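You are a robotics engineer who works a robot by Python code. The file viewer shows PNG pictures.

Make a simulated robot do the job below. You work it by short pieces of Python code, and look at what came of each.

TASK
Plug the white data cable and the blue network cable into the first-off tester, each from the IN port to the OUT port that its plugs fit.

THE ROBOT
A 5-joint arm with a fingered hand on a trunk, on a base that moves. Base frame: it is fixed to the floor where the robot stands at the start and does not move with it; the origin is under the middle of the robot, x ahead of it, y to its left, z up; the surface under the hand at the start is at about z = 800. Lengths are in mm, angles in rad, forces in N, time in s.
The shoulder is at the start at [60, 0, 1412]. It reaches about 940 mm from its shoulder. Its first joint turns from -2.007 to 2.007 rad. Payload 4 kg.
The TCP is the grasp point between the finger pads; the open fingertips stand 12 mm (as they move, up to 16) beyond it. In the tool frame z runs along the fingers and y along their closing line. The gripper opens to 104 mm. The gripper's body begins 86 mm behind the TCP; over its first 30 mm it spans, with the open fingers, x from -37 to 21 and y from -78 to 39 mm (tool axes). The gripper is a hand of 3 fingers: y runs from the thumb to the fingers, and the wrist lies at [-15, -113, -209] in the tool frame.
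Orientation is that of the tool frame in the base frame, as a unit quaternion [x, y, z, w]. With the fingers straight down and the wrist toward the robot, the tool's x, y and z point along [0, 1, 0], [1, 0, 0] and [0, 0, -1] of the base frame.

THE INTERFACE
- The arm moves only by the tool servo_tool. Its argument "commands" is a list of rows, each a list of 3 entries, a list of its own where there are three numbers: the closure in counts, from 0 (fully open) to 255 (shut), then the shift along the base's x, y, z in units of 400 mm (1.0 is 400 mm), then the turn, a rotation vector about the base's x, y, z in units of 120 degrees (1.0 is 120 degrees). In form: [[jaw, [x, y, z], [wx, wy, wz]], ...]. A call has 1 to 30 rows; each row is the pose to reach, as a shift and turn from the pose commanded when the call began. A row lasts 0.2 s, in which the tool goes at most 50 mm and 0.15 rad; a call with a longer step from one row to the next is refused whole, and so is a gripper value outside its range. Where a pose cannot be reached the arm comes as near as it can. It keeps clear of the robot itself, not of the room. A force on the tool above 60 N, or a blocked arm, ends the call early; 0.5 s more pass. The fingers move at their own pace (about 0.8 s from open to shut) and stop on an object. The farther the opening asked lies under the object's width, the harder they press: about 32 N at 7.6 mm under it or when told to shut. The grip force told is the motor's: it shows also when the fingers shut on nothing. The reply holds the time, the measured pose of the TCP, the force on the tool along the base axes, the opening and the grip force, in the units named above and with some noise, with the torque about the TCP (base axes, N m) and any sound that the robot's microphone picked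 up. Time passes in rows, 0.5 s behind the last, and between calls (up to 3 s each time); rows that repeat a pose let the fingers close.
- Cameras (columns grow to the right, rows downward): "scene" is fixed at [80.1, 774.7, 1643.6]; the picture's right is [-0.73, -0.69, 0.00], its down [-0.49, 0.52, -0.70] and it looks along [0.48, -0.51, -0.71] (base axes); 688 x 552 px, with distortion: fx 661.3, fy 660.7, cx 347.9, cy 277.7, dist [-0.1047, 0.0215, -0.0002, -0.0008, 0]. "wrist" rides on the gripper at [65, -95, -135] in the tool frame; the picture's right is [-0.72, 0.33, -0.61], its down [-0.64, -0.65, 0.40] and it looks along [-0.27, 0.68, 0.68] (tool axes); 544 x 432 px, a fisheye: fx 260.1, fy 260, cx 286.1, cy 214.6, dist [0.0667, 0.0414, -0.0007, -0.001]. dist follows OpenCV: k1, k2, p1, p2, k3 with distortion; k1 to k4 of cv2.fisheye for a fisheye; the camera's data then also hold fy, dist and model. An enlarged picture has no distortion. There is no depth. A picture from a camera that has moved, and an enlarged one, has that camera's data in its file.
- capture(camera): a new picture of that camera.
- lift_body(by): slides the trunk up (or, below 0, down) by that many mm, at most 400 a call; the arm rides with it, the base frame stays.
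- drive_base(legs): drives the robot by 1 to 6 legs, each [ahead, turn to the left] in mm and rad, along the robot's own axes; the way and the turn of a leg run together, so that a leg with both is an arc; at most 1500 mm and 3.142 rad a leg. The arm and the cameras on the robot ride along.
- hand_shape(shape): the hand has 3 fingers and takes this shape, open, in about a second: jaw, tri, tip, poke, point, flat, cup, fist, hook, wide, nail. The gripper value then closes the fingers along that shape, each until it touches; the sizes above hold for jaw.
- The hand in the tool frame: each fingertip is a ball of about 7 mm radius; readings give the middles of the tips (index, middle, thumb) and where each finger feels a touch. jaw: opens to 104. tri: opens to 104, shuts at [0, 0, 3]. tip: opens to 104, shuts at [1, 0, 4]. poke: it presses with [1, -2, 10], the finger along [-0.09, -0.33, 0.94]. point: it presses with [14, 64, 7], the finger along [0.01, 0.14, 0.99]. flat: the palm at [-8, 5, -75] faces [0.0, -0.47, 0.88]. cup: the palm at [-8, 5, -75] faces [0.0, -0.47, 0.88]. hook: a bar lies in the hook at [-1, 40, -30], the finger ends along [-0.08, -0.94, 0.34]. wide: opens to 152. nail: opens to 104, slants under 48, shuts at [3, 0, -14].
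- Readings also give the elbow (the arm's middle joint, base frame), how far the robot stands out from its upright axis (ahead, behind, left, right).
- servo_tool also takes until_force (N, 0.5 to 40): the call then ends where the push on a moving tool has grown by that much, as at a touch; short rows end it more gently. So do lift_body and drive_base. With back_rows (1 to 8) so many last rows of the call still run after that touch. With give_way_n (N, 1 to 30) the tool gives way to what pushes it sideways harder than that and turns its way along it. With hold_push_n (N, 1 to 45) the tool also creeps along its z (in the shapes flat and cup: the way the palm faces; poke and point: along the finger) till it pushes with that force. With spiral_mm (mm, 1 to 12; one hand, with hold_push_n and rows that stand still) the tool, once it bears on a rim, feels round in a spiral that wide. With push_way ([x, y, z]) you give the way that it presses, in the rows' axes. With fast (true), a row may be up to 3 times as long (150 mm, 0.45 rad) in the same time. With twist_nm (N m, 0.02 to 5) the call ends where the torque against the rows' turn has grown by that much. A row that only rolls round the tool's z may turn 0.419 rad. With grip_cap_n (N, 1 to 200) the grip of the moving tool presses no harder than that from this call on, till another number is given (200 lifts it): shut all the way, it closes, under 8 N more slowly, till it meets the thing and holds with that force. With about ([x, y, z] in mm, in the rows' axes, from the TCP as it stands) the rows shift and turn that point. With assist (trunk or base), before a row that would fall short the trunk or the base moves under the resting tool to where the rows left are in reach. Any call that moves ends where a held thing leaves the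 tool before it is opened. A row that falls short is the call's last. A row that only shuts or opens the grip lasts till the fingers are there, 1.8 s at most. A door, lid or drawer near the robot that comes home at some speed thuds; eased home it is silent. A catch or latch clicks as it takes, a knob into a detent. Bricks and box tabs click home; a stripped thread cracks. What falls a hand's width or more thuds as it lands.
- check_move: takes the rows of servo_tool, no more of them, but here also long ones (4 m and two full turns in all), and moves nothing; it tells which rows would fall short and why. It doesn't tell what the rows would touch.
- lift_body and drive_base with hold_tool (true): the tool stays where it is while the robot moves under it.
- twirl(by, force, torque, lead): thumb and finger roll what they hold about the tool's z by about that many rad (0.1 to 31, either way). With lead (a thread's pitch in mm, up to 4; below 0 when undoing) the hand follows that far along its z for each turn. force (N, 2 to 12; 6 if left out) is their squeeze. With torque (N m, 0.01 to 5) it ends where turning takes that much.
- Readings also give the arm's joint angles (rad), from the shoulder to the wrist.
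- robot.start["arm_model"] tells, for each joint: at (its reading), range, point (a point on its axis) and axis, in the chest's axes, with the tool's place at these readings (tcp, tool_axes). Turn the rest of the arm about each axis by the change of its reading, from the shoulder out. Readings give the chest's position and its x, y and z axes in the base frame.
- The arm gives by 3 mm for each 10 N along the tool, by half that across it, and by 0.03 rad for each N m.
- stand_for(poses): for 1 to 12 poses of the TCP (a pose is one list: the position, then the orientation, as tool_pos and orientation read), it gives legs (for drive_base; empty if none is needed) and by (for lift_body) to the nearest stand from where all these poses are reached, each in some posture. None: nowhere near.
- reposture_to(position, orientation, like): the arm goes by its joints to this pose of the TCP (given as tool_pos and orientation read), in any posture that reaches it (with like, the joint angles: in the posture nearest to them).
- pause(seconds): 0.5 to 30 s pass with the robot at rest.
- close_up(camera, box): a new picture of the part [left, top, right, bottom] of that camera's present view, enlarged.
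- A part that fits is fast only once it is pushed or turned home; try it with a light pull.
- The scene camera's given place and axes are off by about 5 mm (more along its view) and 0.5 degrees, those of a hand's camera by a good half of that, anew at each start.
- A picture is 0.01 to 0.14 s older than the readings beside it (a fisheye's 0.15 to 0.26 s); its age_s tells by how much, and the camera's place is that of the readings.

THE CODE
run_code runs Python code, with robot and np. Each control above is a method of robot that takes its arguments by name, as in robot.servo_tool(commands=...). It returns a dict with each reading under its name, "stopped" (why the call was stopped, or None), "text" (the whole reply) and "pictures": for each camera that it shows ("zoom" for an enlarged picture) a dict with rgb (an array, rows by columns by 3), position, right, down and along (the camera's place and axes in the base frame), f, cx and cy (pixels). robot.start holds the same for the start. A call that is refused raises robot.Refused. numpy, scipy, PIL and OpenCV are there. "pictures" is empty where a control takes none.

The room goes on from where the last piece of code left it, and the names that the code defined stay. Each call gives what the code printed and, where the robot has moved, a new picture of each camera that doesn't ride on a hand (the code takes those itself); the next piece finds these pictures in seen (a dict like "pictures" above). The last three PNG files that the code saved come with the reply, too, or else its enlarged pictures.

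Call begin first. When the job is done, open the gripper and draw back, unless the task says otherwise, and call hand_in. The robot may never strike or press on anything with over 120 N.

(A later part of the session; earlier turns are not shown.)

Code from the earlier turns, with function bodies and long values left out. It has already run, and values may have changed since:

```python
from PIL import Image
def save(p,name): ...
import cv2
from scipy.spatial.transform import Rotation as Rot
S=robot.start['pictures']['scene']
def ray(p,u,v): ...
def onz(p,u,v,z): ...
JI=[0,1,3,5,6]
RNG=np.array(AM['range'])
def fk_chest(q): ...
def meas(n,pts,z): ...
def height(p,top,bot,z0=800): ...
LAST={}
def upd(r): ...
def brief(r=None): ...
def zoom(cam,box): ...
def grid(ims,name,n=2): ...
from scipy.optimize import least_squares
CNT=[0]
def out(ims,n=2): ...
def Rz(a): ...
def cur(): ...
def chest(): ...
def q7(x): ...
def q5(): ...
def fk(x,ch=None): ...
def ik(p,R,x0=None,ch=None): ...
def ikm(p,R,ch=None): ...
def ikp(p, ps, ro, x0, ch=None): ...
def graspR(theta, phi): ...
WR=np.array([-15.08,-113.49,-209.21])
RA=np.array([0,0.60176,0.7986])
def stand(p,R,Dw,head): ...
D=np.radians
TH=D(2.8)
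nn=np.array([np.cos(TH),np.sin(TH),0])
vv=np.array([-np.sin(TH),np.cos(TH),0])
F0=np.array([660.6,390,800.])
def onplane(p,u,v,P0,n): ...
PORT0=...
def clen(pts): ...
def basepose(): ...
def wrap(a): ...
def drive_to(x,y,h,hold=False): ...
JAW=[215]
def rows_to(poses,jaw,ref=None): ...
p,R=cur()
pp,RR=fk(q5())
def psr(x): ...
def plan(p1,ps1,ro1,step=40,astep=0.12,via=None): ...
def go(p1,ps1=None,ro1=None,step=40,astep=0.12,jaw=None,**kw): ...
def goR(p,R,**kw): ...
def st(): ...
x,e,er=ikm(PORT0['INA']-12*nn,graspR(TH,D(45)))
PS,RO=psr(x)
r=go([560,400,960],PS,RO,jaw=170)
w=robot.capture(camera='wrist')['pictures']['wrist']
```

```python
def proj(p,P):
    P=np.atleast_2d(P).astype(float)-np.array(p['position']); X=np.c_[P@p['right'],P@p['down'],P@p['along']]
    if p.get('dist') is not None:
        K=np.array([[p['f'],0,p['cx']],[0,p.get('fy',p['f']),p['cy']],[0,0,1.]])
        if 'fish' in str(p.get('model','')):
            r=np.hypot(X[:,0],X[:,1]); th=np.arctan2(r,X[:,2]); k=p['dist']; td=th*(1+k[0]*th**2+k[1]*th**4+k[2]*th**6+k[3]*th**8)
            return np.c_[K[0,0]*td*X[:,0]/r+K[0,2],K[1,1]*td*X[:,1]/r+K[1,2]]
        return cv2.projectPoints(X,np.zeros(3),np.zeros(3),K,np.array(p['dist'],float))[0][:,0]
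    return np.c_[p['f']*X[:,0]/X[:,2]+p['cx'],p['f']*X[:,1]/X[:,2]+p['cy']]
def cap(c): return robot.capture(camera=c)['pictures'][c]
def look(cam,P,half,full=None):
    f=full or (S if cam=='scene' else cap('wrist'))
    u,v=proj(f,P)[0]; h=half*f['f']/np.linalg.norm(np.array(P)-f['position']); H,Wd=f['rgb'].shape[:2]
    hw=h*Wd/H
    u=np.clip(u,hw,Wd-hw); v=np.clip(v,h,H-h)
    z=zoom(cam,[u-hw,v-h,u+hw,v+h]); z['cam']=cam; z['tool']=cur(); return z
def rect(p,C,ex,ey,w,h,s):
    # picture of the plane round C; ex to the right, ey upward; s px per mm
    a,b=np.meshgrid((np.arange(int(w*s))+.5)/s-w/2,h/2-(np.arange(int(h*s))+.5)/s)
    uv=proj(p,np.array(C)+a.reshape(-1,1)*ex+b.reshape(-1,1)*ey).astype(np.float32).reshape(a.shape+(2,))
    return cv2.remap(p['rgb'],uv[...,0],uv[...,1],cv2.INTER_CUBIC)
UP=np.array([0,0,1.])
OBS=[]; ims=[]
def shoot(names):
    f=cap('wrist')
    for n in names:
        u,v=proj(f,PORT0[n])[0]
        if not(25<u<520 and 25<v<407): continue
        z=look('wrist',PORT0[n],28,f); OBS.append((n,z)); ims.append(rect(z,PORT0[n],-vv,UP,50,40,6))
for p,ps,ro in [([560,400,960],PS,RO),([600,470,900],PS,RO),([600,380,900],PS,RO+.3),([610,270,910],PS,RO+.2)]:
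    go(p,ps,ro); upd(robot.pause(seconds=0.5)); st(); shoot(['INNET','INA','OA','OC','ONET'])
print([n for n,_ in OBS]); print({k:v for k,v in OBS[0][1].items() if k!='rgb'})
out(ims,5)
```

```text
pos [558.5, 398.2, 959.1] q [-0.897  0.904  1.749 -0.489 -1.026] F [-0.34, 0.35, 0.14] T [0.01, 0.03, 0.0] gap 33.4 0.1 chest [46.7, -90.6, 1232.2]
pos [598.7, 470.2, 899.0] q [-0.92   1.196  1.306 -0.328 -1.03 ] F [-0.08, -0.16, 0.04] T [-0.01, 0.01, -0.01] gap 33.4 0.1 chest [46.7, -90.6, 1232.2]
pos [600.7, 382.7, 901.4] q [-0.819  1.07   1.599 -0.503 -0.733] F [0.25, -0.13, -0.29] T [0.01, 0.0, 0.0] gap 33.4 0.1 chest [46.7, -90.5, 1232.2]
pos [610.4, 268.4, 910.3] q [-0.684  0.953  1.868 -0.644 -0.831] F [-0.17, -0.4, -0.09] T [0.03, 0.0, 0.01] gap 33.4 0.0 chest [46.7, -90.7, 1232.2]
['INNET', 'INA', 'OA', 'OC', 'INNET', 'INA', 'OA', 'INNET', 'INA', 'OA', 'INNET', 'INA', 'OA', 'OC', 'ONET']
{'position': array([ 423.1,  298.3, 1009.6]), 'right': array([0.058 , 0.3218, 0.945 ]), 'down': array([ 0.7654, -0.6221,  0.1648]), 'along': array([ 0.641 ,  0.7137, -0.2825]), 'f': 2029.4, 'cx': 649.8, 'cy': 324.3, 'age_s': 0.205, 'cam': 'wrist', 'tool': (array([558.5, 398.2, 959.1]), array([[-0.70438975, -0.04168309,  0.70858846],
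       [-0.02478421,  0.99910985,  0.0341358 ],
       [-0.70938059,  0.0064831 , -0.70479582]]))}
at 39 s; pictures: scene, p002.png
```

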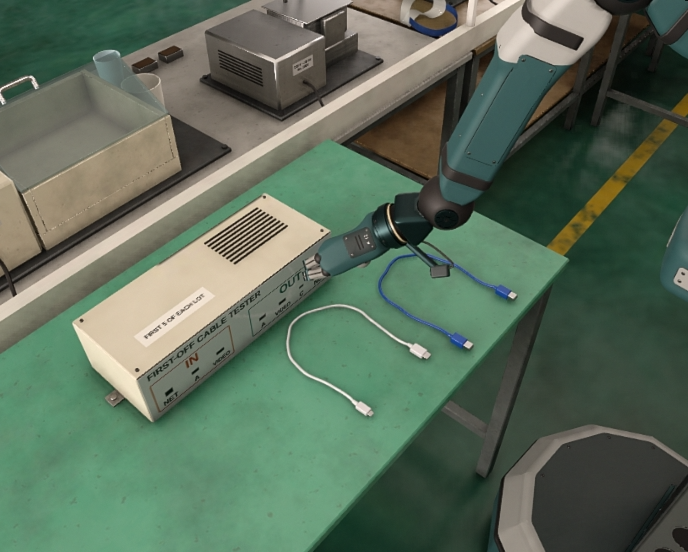

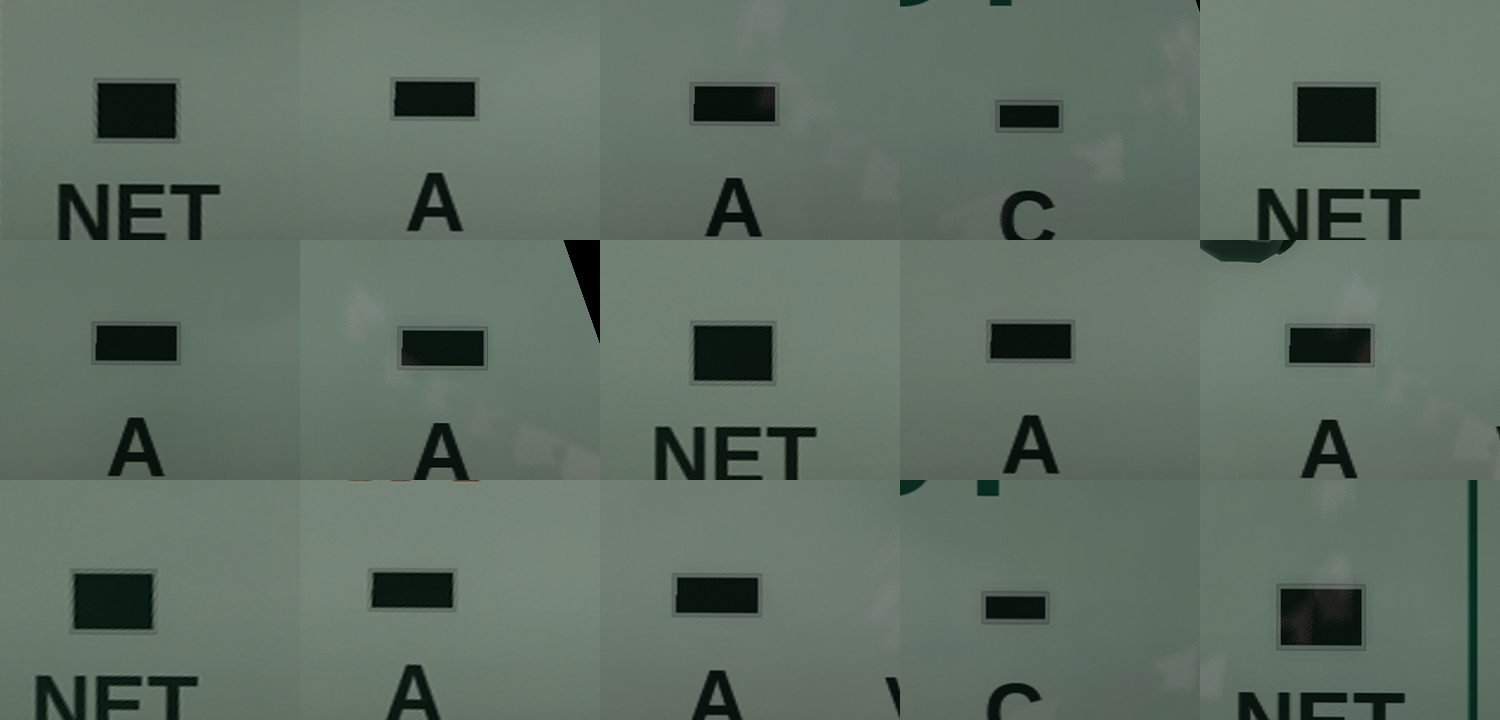

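```python
ALLP=list(PORT0)
ims=[]
for p,ps,ro in [([560,300,950],2.5,0),([600,380,960],2.6,-0.3),([520,420,930],2.3,-1.2),([590,440,900],2.1,-0.9),([560,250,900],2.2,-0.6),([570,330,980],2.9,-0.6),([540,330,960],2.6,0.4)]:
    go(p,ps,ro); upd(robot.pause(seconds=0.5)); shoot(ALLP)
go([480,150,1000],2.4,-0.6)
for n in ALLP:
    OBS.append((n,look('scene',PORT0[n],60)))
def portpix(z,C,show=None):
    s=8; im=rect(z,C,-vv,UP,40,26,s); g=cv2.GaussianBlur(im[...,1].astype(np.float32),(0,0),1)
    th=0.6*np.median(g); n,lab,stt,cen=cv2.connectedComponentsWithStats((g<th).astype(np.uint8))
    best=None
    for i in range(1,n):
        x,y,w,h,a=stt[i]
        if a/(w*h)>0.8 and 8*s<w<17*s and 3*s<h<11*s and x>0 and y>0 and x+w<40*s and y+h<26*s: best=i
    if best is None: return None
    c=cen[best]+.5; P=np.array(C)-vv*(c[0]/s-20)+UP*(13-c[1]/s)
    return proj(z,P)[0],stt[best][2:4]/s
DAT=[]
for n,z in OBS:
    r=portpix(z,PORT0[n])
    if r is not None: DAT.append((n,z,r[0],r[1]))
print(len(OBS),len(DAT))
def corr(z,cw,cs):
    z=dict(z)
    if z['cam']=='wrist':
        R=z['tool'][1]; dR=Rot.from_rotvec(R@cw[3:6]).as_matrix(); dp=R@cw[:3]
    else:
        dR=Rot.from_rotvec(cs[3:6]).as_matrix(); dp=cs[:3]
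    z['position']=np.array(z['position'])+dp
    for k in ['right','down','along']: z[k]=dR@np.array(z[k])
    return z
def ports(y):
    th=y[0]; n=np.array([np.cos(th),np.sin(th),0]); v=np.array([-n[1],n[0],0])
    return {k:n*y[1]+v*y[3+i]+UP*y[2] for i,k in enumerate(ALLP)}
def resid(x):
    P=ports(x[12:]); o=[]
    for n,z,uv,_ in DAT:
        zz=corr(z,x[:6],x[6:12]); d=np.linalg.norm(P[n]-zz['position'])
        o+=list((proj(zz,P[n])[0]-uv)/zz['f']*d/0.3)
    return np.r_[o,x[:3]/2.5,x[3:6]/D(.3),x[6:9]/5,x[9:12]/D(.5)]
x0=np.r_[np.zeros(12),TH,F0@nn,835,[PORT0[k]@vv for k in ALLP]]
sol=least_squares(resid,x0,x_scale=np.r_[[1]*3,[.003]*3,[1]*3,[.003]*3,.003,[1]*9],loss='soft_l1')
x=sol.x; print('cw',x[:3].round(2),np.degrees(x[3:6]).round(2),'cs',x[6:9].round(2),np.degrees(x[9:12]).round(2),'yaw',np.degrees(x[12]),x[13:].round(2))
rs=sol.fun[:2*len(DAT)].reshape(-1,2)*.3; print('rms',rs.std(0),np.abs(rs).max())
print(np.sqrt(np.diag(np.linalg.inv(sol.jac.T@sol.jac))).round(4))
for k,v in ports(x[12:]).items(): print(k,v.round(1),np.mean([d[3] for d in DAT if d[0]==k],0).round(1))
```

```text
65 54
cw [-2.83  3.89 -2.06] [0.43 0.42 0.31] cs [ 4.17 -1.5  -3.41] [ 0.36 -0.16 -0.44] yaw 1.9604442997190277 [670.38 840.44 529.5  479.44 429.57 339.49 294.68 249.2  204.34]
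rms [0.73695107 0.42493642] 1.9902739280498962
[7.0580e-01 3.9600e-01 5.3220e-01 1.3000e-03 1.9000e-03 1.1000e-03
 5.1587e+00 3.8671e+00 4.4620e+00 3.8000e-03 5.8000e-03 2.9000e-03
 1.6000e-03 6.9000e-01 3.3860e-01 1.1434e+00 1.1074e+00 1.0834e+00
 1.0555e+00 1.0697e+00 1.0693e+00 1.0763e+00]
INNET [651.9 552.1 840.4] [13.3  9.4]
INA [653.6 502.1 840.4] [13.7  6.1]
INV [655.3 452.3 840.4] [15.7  6.1]
OA [658.4 362.2 840.4] [13.7  6. ]
OV [659.9 317.4 840.4] [15.9  6.1]
OC [661.5 272.  840.4] [10.   3.9]
ONET [663.  227.2 840.4] [13.6  9.4]
at 56 s; pictures: scene, 136_zoom.png, 137_zoom.png, 138_zoom.png
```

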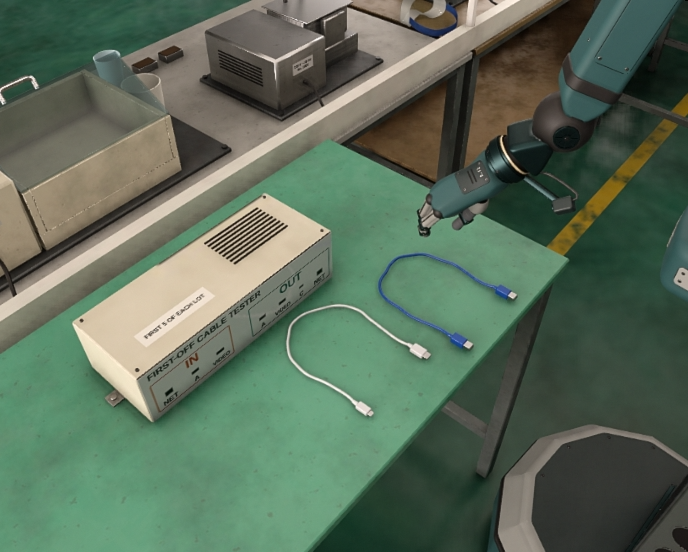

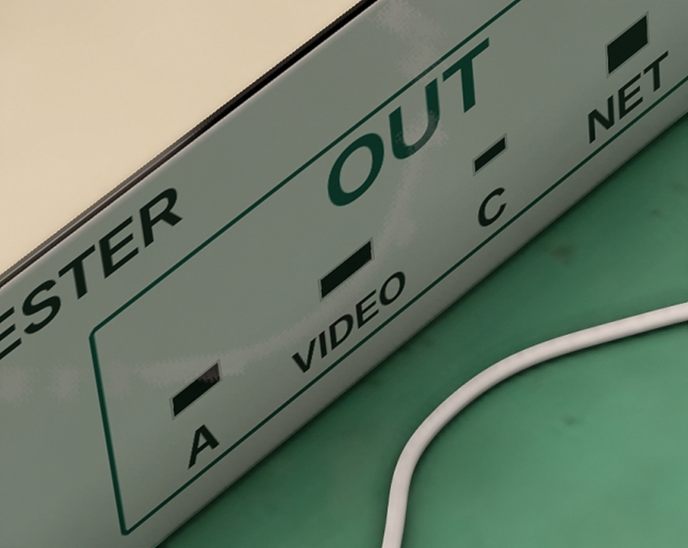

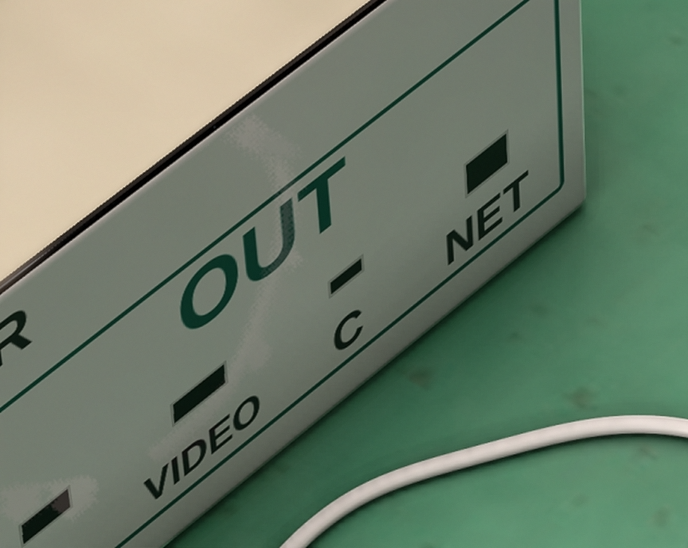

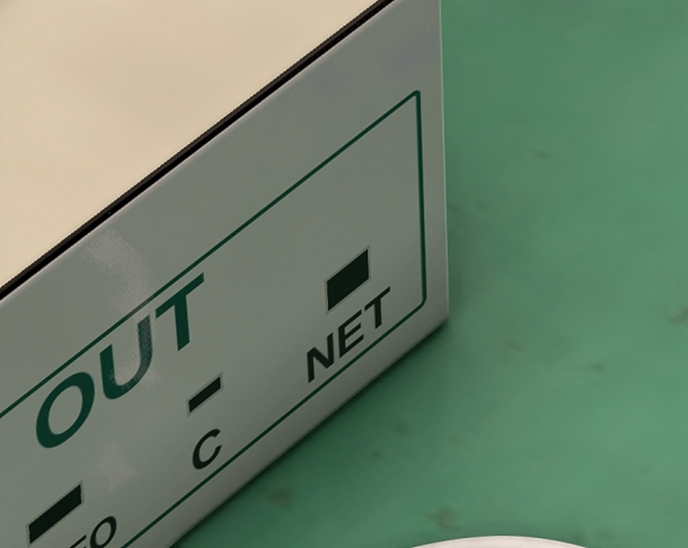

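```python
CW=x[:6].copy(); CS=x[6:12].copy(); PORT=ports(x[12:]); TH=x[12]
nn=np.array([np.cos(TH),np.sin(TH),0]); vv=np.array([-np.sin(TH),np.cos(TH),0])
lastp=None
for (n,z,uv,_),r_ in zip(DAT,rs):
    key=(z['cam'],tuple(z['tool'][0]))
    if key!=lastp: print('\n',key,end=' ')
    lastp=key; print(n,r_.round(1),end=' ')
print()
def lk(cam,P,half):
    return corr(look(cam,P,half),CW,CS)
def seg(im,p,A,B,col=(255,0,0)):
    uv=proj(p,np.array([A,B])); cv2.line(im,tuple((uv[0]*16).astype(int).tolist()),tuple((uv[1]*16).astype(int).tolist()),col,1,cv2.LINE_AA,4)
def top(p,C,w=70,s=8):
    # top view: +x up, +y left, grid ticks every 10 mm
    im=rect(p,C,np.array([0,-1.,0]),np.array([1.,0,0]),w,w,s).copy()
    for k in np.arange(-(w//20)*10,w/2,10):
        for l in np.arange(-(w//20)*10,w/2,10):
            cv2.drawMarker(im,(int((w/2+k)*s),int((w/2+l)*s)),(255,0,0) if (k or l) else (255,255,0),cv2.MARKER_CROSS,6,1)
    return im
CA=np.array([445,222,807.5])
ims=[top(lk('scene',CA,50),CA)]
for p,ps,ro in [([470,240,900],2.5,-0.6),([480,260,880],2.25,-1.0)]:
    go(p,ps,ro); upd(robot.pause(seconds=0.5)); st(); ims.append(top(lk('wrist',CA,50),CA))
ims.append(cap('wrist')['rgb'])
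out(ims,2)
```

```text
('wrist', (np.float64(558.5), np.float64(398.2), np.float64(959.1))) INNET [ 0.  -0.3] INA [-0.1 -0.2] OA [-0.2 -0.3] OC [-0.3 -0.3] 
 ('wrist', (np.float64(598.7), np.float64(470.2), np.float64(899.0))) INNET [0.2 0.5] INA [0.2 0.5] OA [0.7 0.3] 
 ('wrist', (np.float64(600.7), np.float64(382.7), np.float64(901.4))) INNET [-0.4 -1.1] INA [-0.4 -0.8] OA [-0.9  0.1] 
 ('wrist', (np.float64(610.4), np.float64(268.4), np.float64(910.3))) INNET [ 0.1 -0.9] INA [ 0.1 -0.7] OA [ 0.2 -0.4] OC [0.2 0.1] ONET [0.3 0. ] 
 ('wrist', (np.float64(559.3), np.float64(298.9), np.float64(949.3))) INNET [0.3 0.1] INA [0.4 0. ] INV [ 0.5 -0.1] OA [ 0.7 -0. ] OV [ 0.8 -0. ] 
 ('wrist', (np.float64(601.5), np.float64(378.8), np.float64(962.4))) INNET [-0.2 -0.3] INA [-0.2 -0.4] INV [-0.2 -0.5] OV [-0.3 -0.9] OC [-0.4 -0.4] 
 ('wrist', (np.float64(519.3), np.float64(420.9), np.float64(929.2))) INNET [1.3 0.6] INA [1.1 0.7] INV [1.  0.6] OA [0.8 0.8] OV [1.  0.5] 
 ('wrist', (np.float64(590.1), np.float64(438.9), np.float64(899.7))) INNET [ 0.1 -0.2] INA [-0.  -0.2] INV [-0.1 -0.2] OA [-0.5 -0.1] 
 ('wrist', (np.float64(557.9), np.float64(250.9), np.float64(900.1))) INNET [-2.   0.2] INA [-1.9  0.2] INV [-1.8  0.1] OA [-1.7  0.2] OV [-1.7  0.1] OC [-1.7  0.8] 
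 ('wrist', (np.float64(572.4), np.float64(329.4), np.float64(979.5))) INNET [-0.1  0.2] INA [-0.2  0.4] INV [-0.2  0.5] OV [-0.2  0.7] 
 ('wrist', (np.float64(539.8), np.float64(330.2), np.float64(960.3))) INNET [ 0.4 -0. ] INA [ 0.5 -0.1] INV [ 0.5 -0.1] 
 ('scene', (np.float64(480.4), np.float64(150.5), np.float64(1000.2))) INNET [ 0.1 -0.1] INA [ 0.1 -0. ] INV [-0.1  0.1] OA [-0.1  0. ] OV [-0.2  0.2] OC [ 0.1 -0.1] ONET [ 0.1 -0. ] 
pos [466.0, 237.4, 898.2] q [-0.794  0.775  2.149 -0.417 -0.599] F [-0.01, 0.14, -0.25] T [-0.04, 0.01, 0.01] gap 33.8 0.2 chest [46.7, -90.5, 1232.2]
pos [482.9, 261.5, 880.7] q [-0.833  0.93   2.157 -0.841 -0.993] F [0.16, 0.18, -0.28] T [0.01, 0.01, 0.02] gap 33.8 0.1 chest [46.7, -90.6, 1232.2]
at 60 s; pictures: scene, p003.png
```

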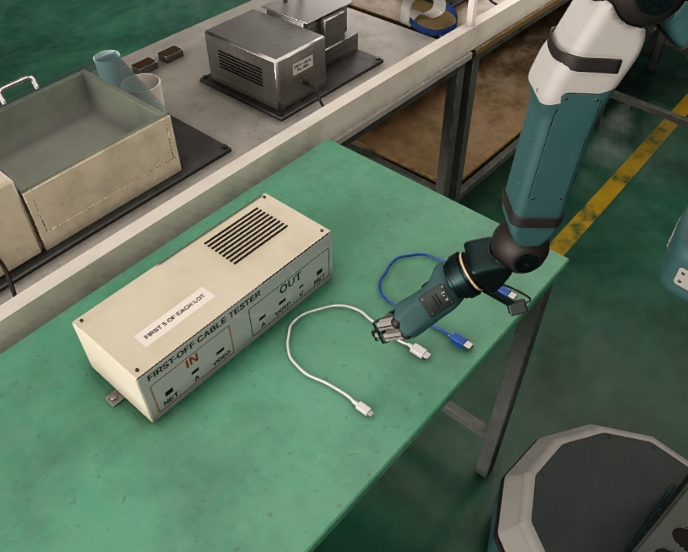

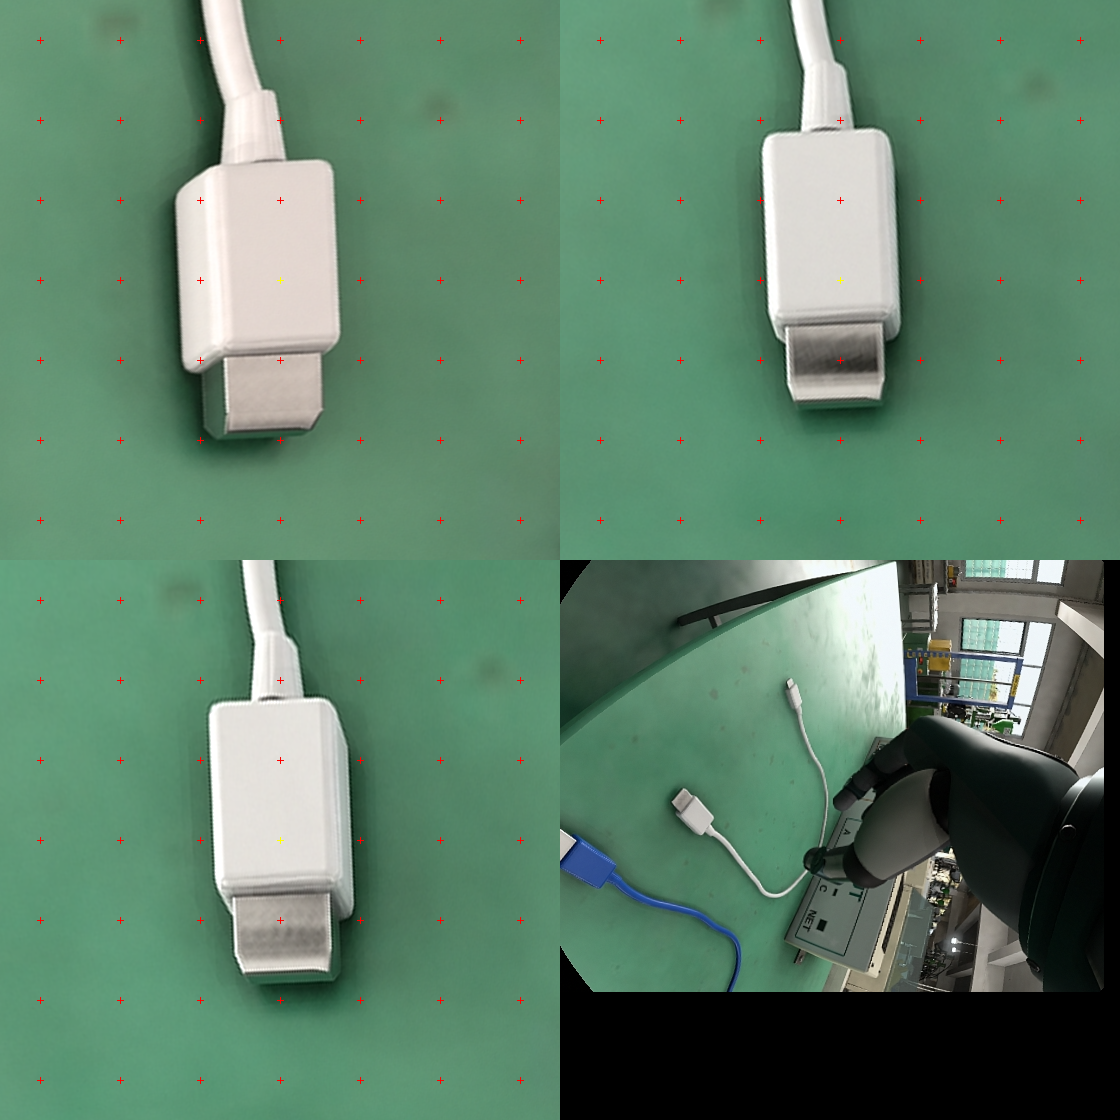

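```python
CMD=[None]
def go(p1,ps1=None,ro1=None,step=40,astep=0.12,jaw=None,hold=0,**kw):
    if jaw is not None: JAW[0]=jaw
    p1=np.array(p1,float); a,b=psr(q5()); ps1=a if ps1 is None else ps1; ro1=b if ro1 is None else ro1
    P,ref,X=plan(p1,ps1,ro1,step,astep)
    if CMD[0] is not None:
        d=CMD[0][0]-ref[0]; dR=Rot.from_matrix(CMD[0][1]@ref[1].T).as_rotvec(); n=len(P)
        P=[(p+d*(1-(k+1)/n),Rot.from_rotvec(dR*(1-(k+1)/n)).as_matrix()@R) for k,(p,R) in enumerate(P)]; ref=CMD[0]
    P=P+[P[-1]]*hold
    while P:
        ch_,P=P[:30],P[30:]
        r=upd(robot.servo_tool(commands=rows_to(ch_,JAW[0],ref),**kw)); ref=ch_[-1]; CMD[0]=ref; CMDX[0]=(ps1,ro1)
        if r['stopped']: print('STOP',r['stopped']); CMD[0]=None; CMDX[0]=None; break
    return r
CMDX=[None]
def rel(d,**kw):
    p=(CMD[0][0] if CMD[0] is not None else cur()[0])+np.array(d,float)
    a,b=CMDX[0] or psr(q5())
    return go(p,a,b,**kw)
def grip(j,n=1,**kw):
    JAW[0]=j; r=upd(robot.servo_tool(commands=[[int(j),[0,0,0],[0,0,0]]]*n,**kw))
    if r['stopped']: print('STOP',r['stopped'])
    return r
PIN=np.array([0.5,-0.3,3.2])   # pinch point in the tool frame, shape tip
def best_grasp(P,theta,phis,wy=1.0):
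    res=[]
    for ph in phis:
        R=graspR(theta,D(ph)); x,e,er=ikm(P-R@PIN,R); res.append((np.linalg.norm(er)+e,ph,x,er))
    res.sort(key=lambda a:a[0]); return res[0]
PA=np.array([452.5,223,807.])
for ph in [45,48,51,54]:
    R=graspR(D(2),D(ph)); x,e,er=ikm(PA-R@PIN,R); print(ph,x.round(2),round(e,1),er.round(1))
R=graspR(D(2),D(50)); x,e,er=ikm(PA-R@PIN,R); ps,ro=psr(x); TA=PA-fk(x)[1]@PIN
go(TA+[0,0,35],ps,ro,jaw=165); upd(robot.pause(seconds=.5)); st()
zs=lk('scene',PA+[0,0,15],55); zw=lk('wrist',PA+[0,0,15],50)
out([zs,zw,top(zw,np.r_[PA[:2],808])],3)
```

```text
45 [-0.83  1.19  2.16 -1.19 -1.06] 0.3 [-1.2 -1.2 -2.2]
48 [-0.83  1.22  2.16 -1.25 -1.09] 0.2 [-0.6 -0.6 -1.3]
51 [-0.83  1.25  2.16 -1.31 -1.12] 0.0 [-0.1 -0.1 -0.3]
54 [-0.83  1.27  2.15 -1.37 -1.15] 0.1 [0.3 0.3 0.6]
pos [451.1, 226.0, 844.4] q [-0.836  1.124  2.239 -1.248 -1.114] F [-0.38, -0.25, -0.03] T [0.01, -0.04, -0.03] gap 35.6 0.0 chest [46.6, -90.6, 1232.2]
at 61 s; pictures: scene
```

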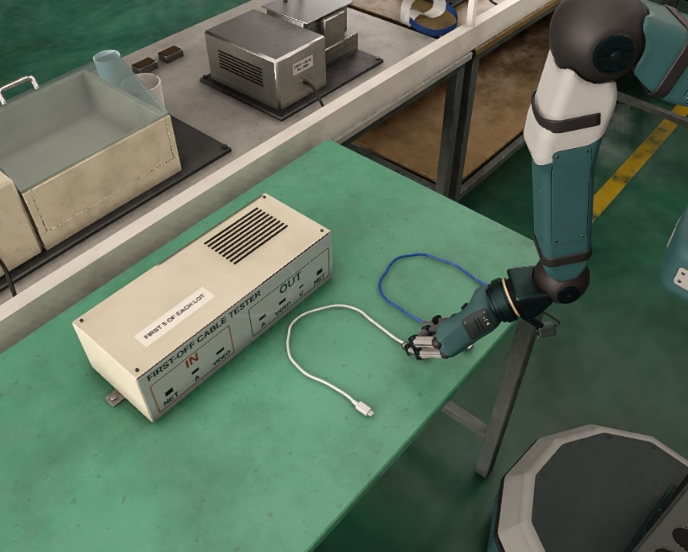

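View /workdir/runs/start0/p004.png

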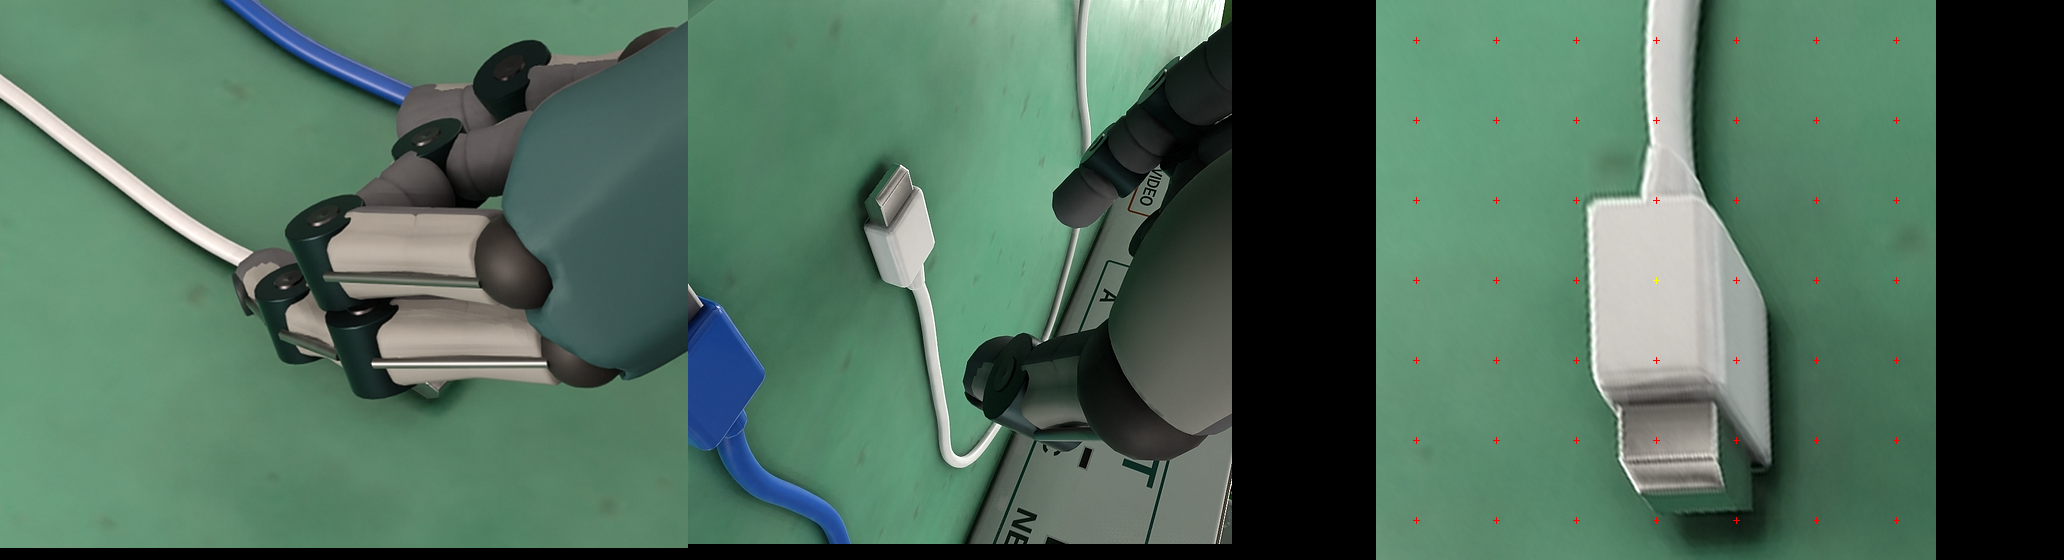

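```python
def grid(ims,name,n=2):
    ims=[i['rgb'] if isinstance(i,dict) else i for i in ims]
    h=max(i.shape[0] for i in ims); w=max(i.shape[1] for i in ims)
    rows=(len(ims)+n-1)//n; G=np.zeros((rows*h,n*w,3),np.uint8)
    for k,i in enumerate(ims): G[(k//n)*h:(k//n)*h+i.shape[0],(k%n)*w:(k%n)*w+i.shape[1]]=i
    I=Image.fromarray(G); m=max(I.size)
    if m>1700: I=I.resize((I.size[0]*1700//m,I.size[1]*1700//m),Image.LANCZOS)
    I.save(name)
def sync():
    if CMD[0] is not None: CMD[0]=(cur()[0],CMD[0][1])
sync()
go(TA+[-0.5,-0.3,12],ps,ro); st()
r=rel([0,0,-17],step=1.5,until_force=3); st(); print(r['text'])
zs=lk('scene',PA,45); zw=lk('wrist',PA,35)
out([zs,zw],2)
```

```text
pos [448.5, 222.1, 822.8] q [-0.834  1.194  2.197 -1.276 -1.114] F [-0.1, -0.7, 0.8] T [0.03, -0.01, 0.02] gap 35.6 0.0 chest [46.6, -90.6, 1232.2]
STOP stopped in row 12: the force on the tool changed by as much as was asked; the commanded pose now lies on the row's line, as far along as the tool got
pos [448.0, 221.3, 810.7] q [-0.833  1.232  2.169 -1.29  -1.114] F [-0.3, -0.9, 1.9] T [0.01, -0.01, 0.02] gap 35.5 0.0 chest [46.6, -90.7, 1232.2]
clock: 65.0
tool_pos: [448.0, 221.3, 810.7]
orientation: [-0.013, 0.905, 0.002, 0.424]
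contact_force: [-0.3, -0.9, 1.9]
torque: [0.01, -0.01, 0.02]
finger_gap: 35.5
finger_force: 0.0
shape: tip
fingertips: [[0.6, 25.0, 3.2], [-8.8, -3.8, -47.2], [1.0, -25.4, 2.9]]
touch: [[2.7, 26.2, 12.2], -, -]
joint angles: [-0.833, 1.232, 0.0, 2.169, 0.0, -1.29, -1.114]
elbow: [339.8, 146.1, 1307.3]
joints allow a turn about the tool's z of: [0.0, 0.0]
trunk travel left (down, up): [-745.0, 245.0]
robot x, y, heading: [47.3, -90.4, -0.038]
stands out: [408.0, 286.0, 374.0, 326.0]
chest position: [46.6, -90.7, 1232.2]
chest axes: [[0.9994, -0.0347, 0.0001], [0.0347, 0.9994, -0.0001], [-0.0001, 0.0001, 1.0]]
stopped in row 12: the force on the tool changed by as much as was asked; the commanded pose now lies on the row's line, as far along as the tool got
at 65 s; pictures: scene, p005.png
```

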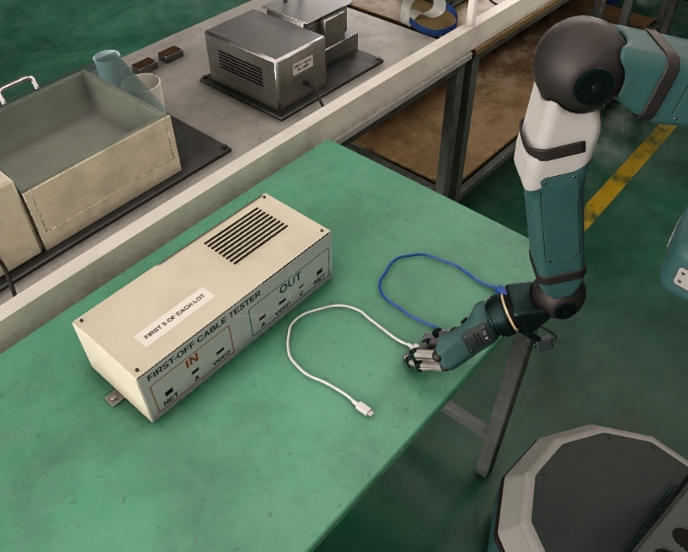

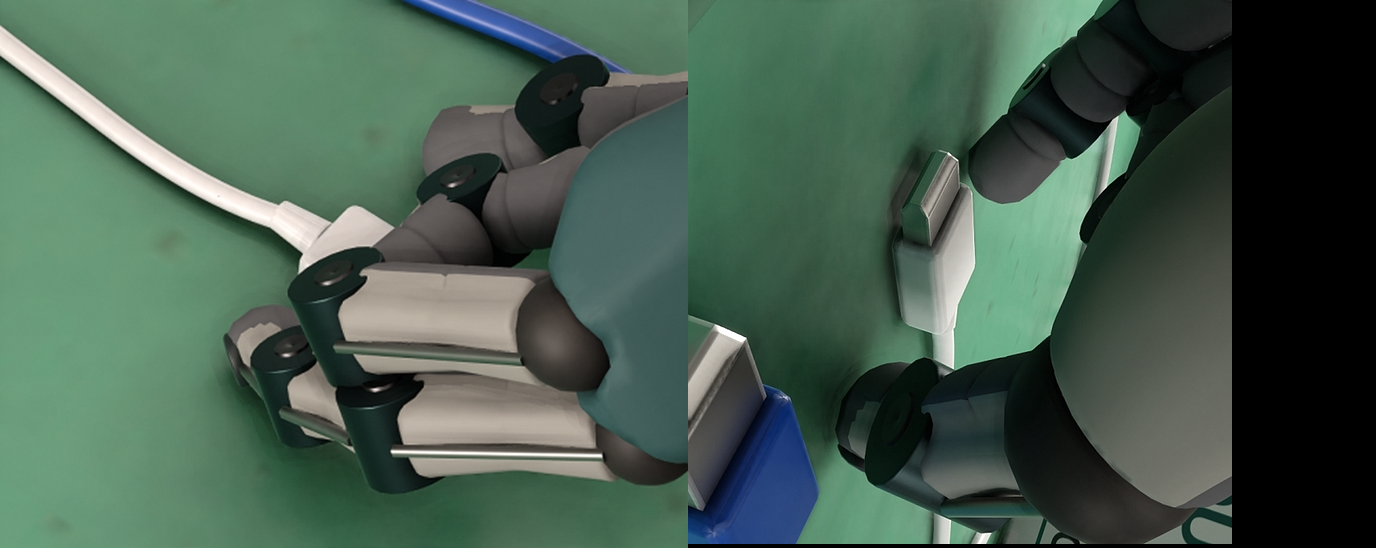

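```python
r=rel([1.5,1.5,0.2]); st()
r=grip(255,2,grip_cap_n=8); st(); print(r['fingertips'],r.get('touch'))
zs=lk('scene',PA,35); zw=lk('wrist',PA,25)
out([zs,zw],2)
```

```text
pos [450.4, 222.4, 809.6] q [-0.834  1.23   2.166 -1.283 -1.114] F [-0.6, -0.5, 1.5] T [0.01, -0.02, 0.02] gap 35.5 0.0 chest [46.6, -90.7, 1232.2]
pos [450.6, 222.8, 810.1] q [-0.834  1.23   2.166 -1.283 -1.114] F [-0.07, 0.14, 1.24] T [0.0, -0.04, 0.02] gap 5.3 4.0 chest [46.5, -90.6, 1232.2]
[[0.0, 14.9, 5.5], [-8.8, -3.8, -47.2], [-0.3, -14.0, 3.7]] [[1.2, 11.9, 8.8], None, [0.8, -7.7, 4.0]]
at 67 s; pictures: scene, p006.png
```

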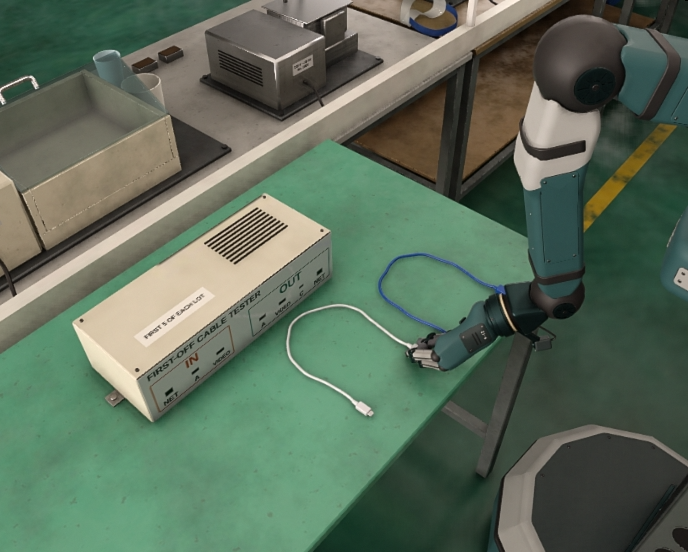

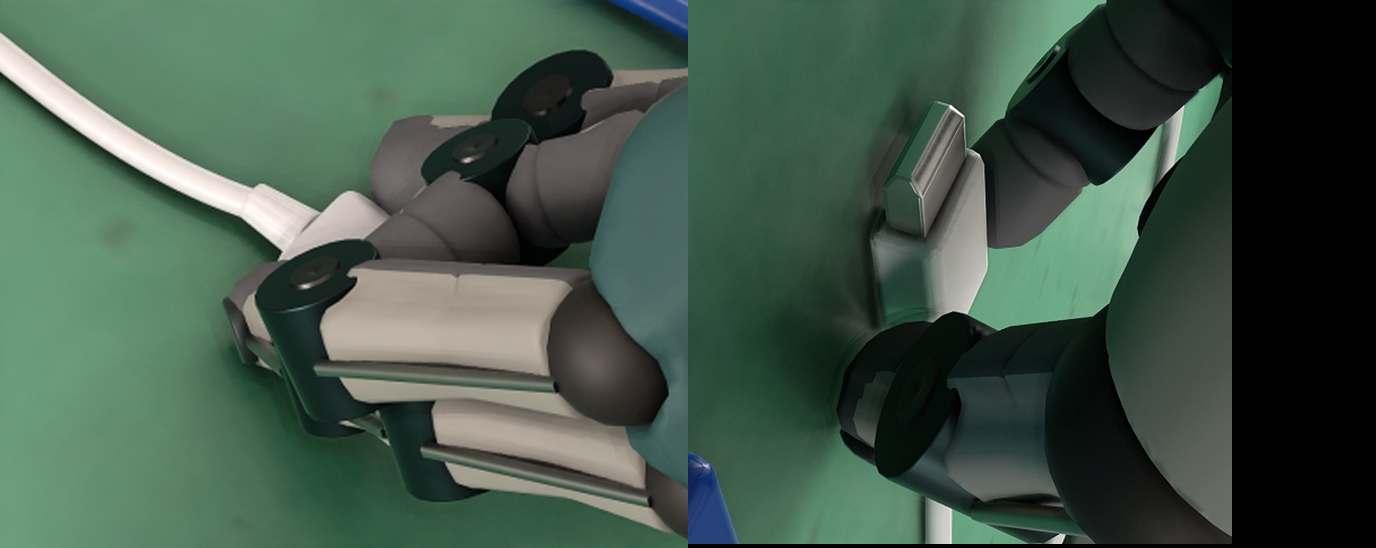

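```python
def tips(): print('tips',LAST['fingertips'][0],LAST['fingertips'][2],'touch',LAST.get('touch'))
r=rel([0,0,20],step=5); st(); tips()
zw0=lk('wrist',cur()[0]+[2,0,-3],25)
upd(robot.pause(seconds=5)); st(); tips()
zs=lk('scene',cur()[0],60); zw=lk('wrist',cur()[0]+[2,0,-3],25)
out([zs,zw0,zw],3)
```

```text
pos [451.5, 222.7, 829.8] q [-0.834  1.168  2.215 -1.267 -1.114] F [0.6, 0.3, 0.3] T [0.01, 0.01, -0.02] gap 9.1 4.0 chest [46.7, -90.6, 1232.2]
tips [1.1, 13.2, 5.5] [-0.1, -14.2, 2.9] touch [[0.9, 7.8, 4.7], None, [-0.1, -8.4, 4.2]]
pos [451.7, 222.7, 829.9] q [-0.833  1.168  2.213 -1.267 -1.115] F [0.15, 0.01, -0.24] T [0.05, -0.02, 0.01] gap 8.7 3.6 chest [46.7, -90.6, 1232.2]
tips [1.1, 13.2, 5.5] [2.1, -13.2, 2.9] touch [[1.4, 7.6, 5.3], None, [1.4, -7.7, 3.3]]
at 73 s; pictures: scene, p007.png
```

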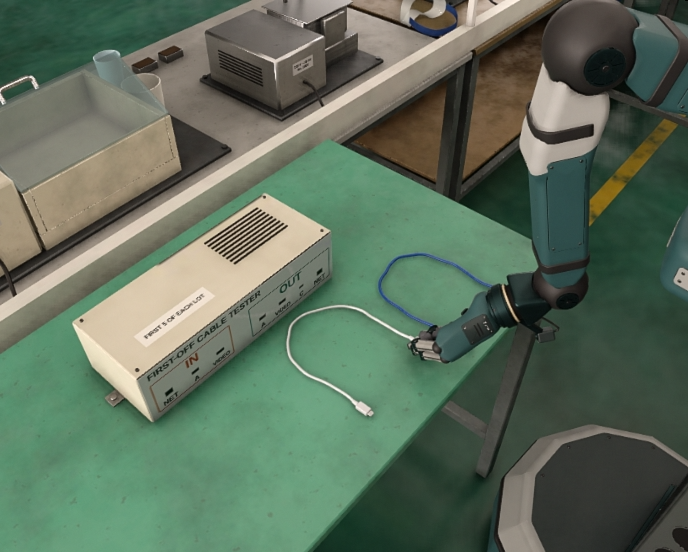

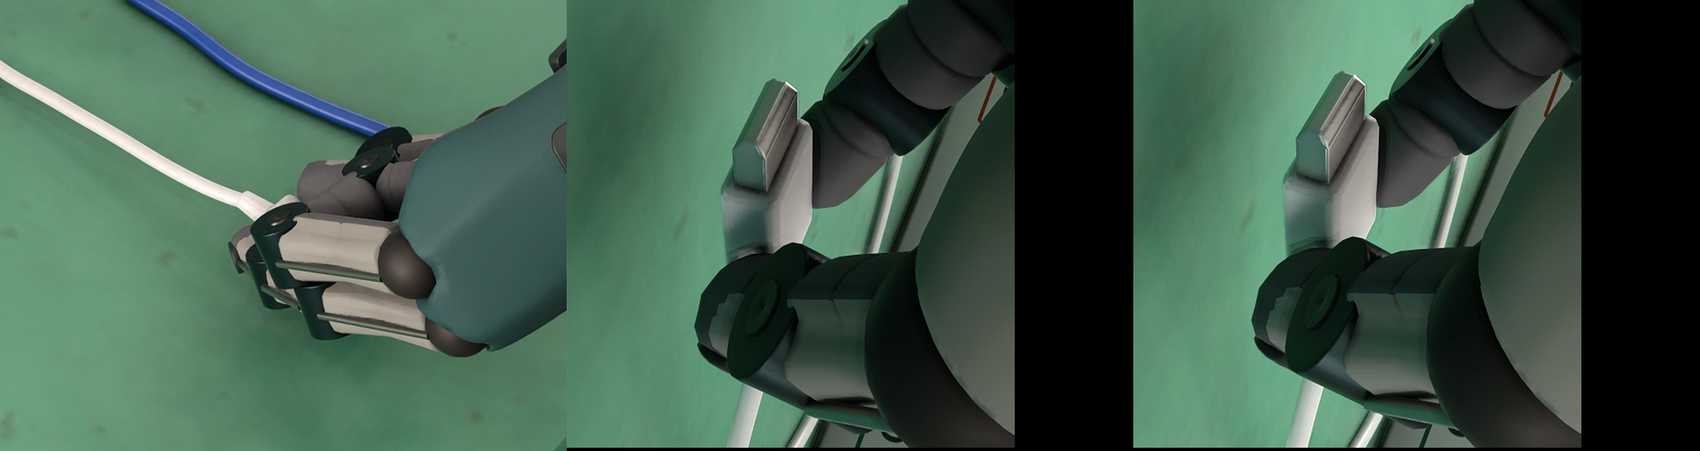

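```python
Rpt=cur()[1].T@Rz(D(182))
def ypr(R): return np.degrees(Rot.from_matrix(R).as_euler('ZYX')).round(1)
def solve_plug(P,Rdes,Rpt,w=(1,1,1)):
    x0=q5()
    def f(y):
        x,e=ikp(P,y[0],y[1],x0); return np.array(w)*Rot.from_matrix(Rdes.T@fk(x)[1]@Rpt).as_rotvec()
    s=least_squares(f,psr(x0),diff_step=1e-4); x,e=ikp(P,*s.x,x0); return s.x,fk(x)[1]@Rpt,x
PT_=np.array([412,243,825.])
y,Rp,xx=solve_plug(PT_,Rz(D(178)),Rpt,(1.3,1,3)); print(y,ypr(Rp))
for ph in [40,43,46]:
  for th in [177,180,183]:
    R=graspR(D(th),D(ph)); x_,e,er=ikm(np.array([414,243,807.])-R@PIN,R); print(ph,th,x_.round(2),round(e,1),er.round(1))
go(PT_,*y,step=10,astep=0.04); st(); tips()
out([lk('scene',[500,290,800],170),lk('wrist',cur()[0]+[2,0,-3],30)])
```

```text
[ 2.1845356  -0.90751102] [-179.9   -9.9   -3.9]
40 177 [-0.82  1.56  0.77  1.72  2.18] 0.2 [ 0.5  0.5 -1.1]
40 180 [-0.82  1.57  0.77  1.72  2.15] 0.4 [ 1.5  1.5 -3.1]
40 183 [-0.81  1.57  0.77  1.72  2.11] 0.7 [ 2.5  2.5 -5.1]
43 177 [-0.81  1.62  0.67  1.8   2.14] 0.0 [ 0.1  0.1 -0.1]
43 180 [-0.81  1.62  0.67  1.8   2.11] 0.3 [ 1.   1.  -2.3]
43 183 [-0.81  1.62  0.67  1.8   2.08] 0.6 [ 2.   2.  -4.3]
46 177 [-0.81  1.69  0.55  1.89  2.11] 0.1 [-0.3 -0.3  0.8]
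46 180 [-0.81  1.69  0.54  1.89  2.08] 0.2 [ 0.6  0.6 -1.4]
46 183 [-0.81  1.69  0.54  1.89  2.05] 0.5 [ 1.5  1.5 -3.6]
pos [411.8, 242.6, 822.8] q [-0.911  1.136  2.232 -1.182 -0.913] F [-0.4, 0.7, 0.8] T [0.0, 0.0, 0.01] gap 10.8 3.3 chest [46.6, -90.6, 1232.2]
tips [1.1, 13.2, 5.5] [0.1, -14.3, 2.4] touch [[1.5, 7.5, 4.4], None, [-0.4, -7.7, 2.4]]
at 75 s; pictures: scene, p008.png
```

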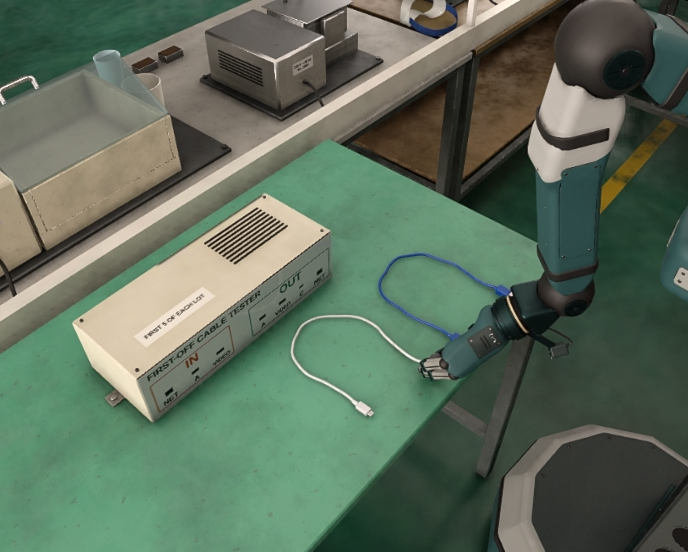

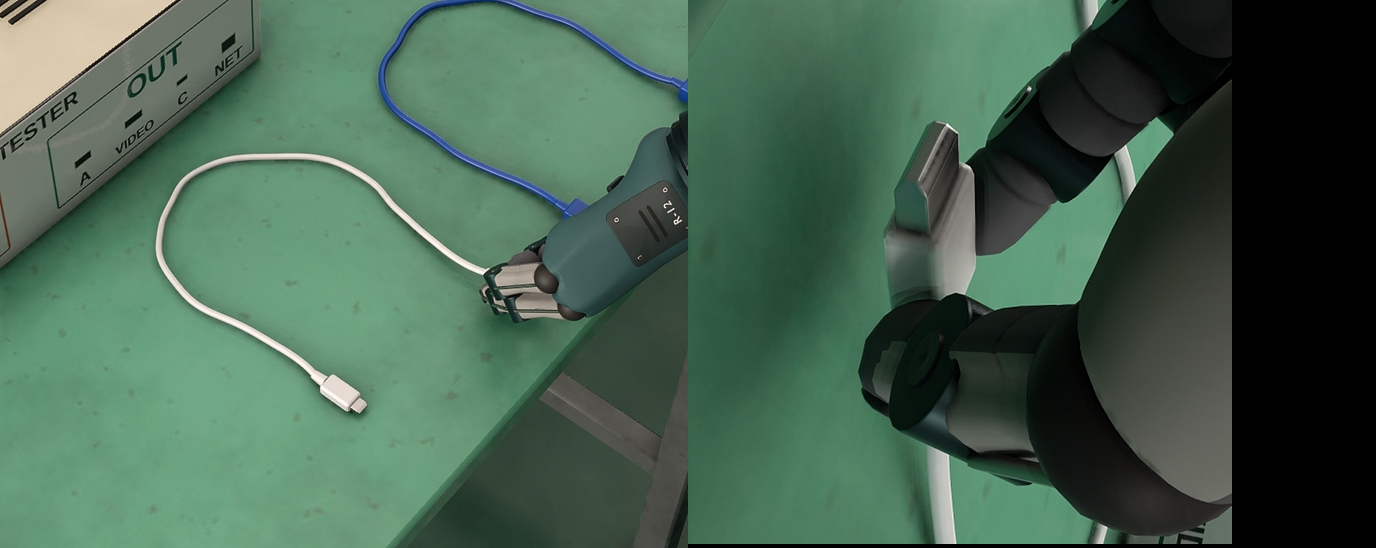

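```python
sync()
r=rel([0,0,-14],step=1.5,until_force=2); st(); tips()
grip(175,2); st()
rel([0,0,45],step=10); upd(robot.pause(seconds=.5)); st()
C_=np.array([412,243,808.])
zw=lk('wrist',C_,45)
rel([40,-60,80]); zs=lk('scene',C_,50)
out([top(zs,C_),top(zw,C_)])
```

```text
STOP stopped in row 10: the force on the tool changed by as much as was asked; the commanded pose now lies on the row's line, as far along as the tool got
pos [412.5, 242.4, 812.5] q [-0.908  1.169  2.204 -1.189 -0.915] F [0.1, -0.6, 0.3] T [-0.01, 0.0, 0.0] gap 9.9 4.5 chest [46.6, -90.7, 1232.2]
tips [0.2, 12.1, 4.1] [0.1, -14.3, 2.4] touch [[1.4, 6.1, 4.5], None, [0.7, -11.0, 4.5]]
pos [413.8, 242.9, 812.5] q [-0.908  1.171  2.206 -1.19  -0.915] F [-0.09, -0.02, 0.46] T [-0.02, -0.02, 0.02] gap 34.3 0.0 chest [46.7, -90.6, 1232.2]
pos [413.3, 241.5, 857.3] q [-0.909  1.025  2.302 -1.141 -0.913] F [-0.01, -0.27, 0.03] T [0.01, -0.02, -0.01] gap 33.5 0.0 chest [46.7, -90.6, 1232.2]
at 82 s; pictures: scene, p009.png
```

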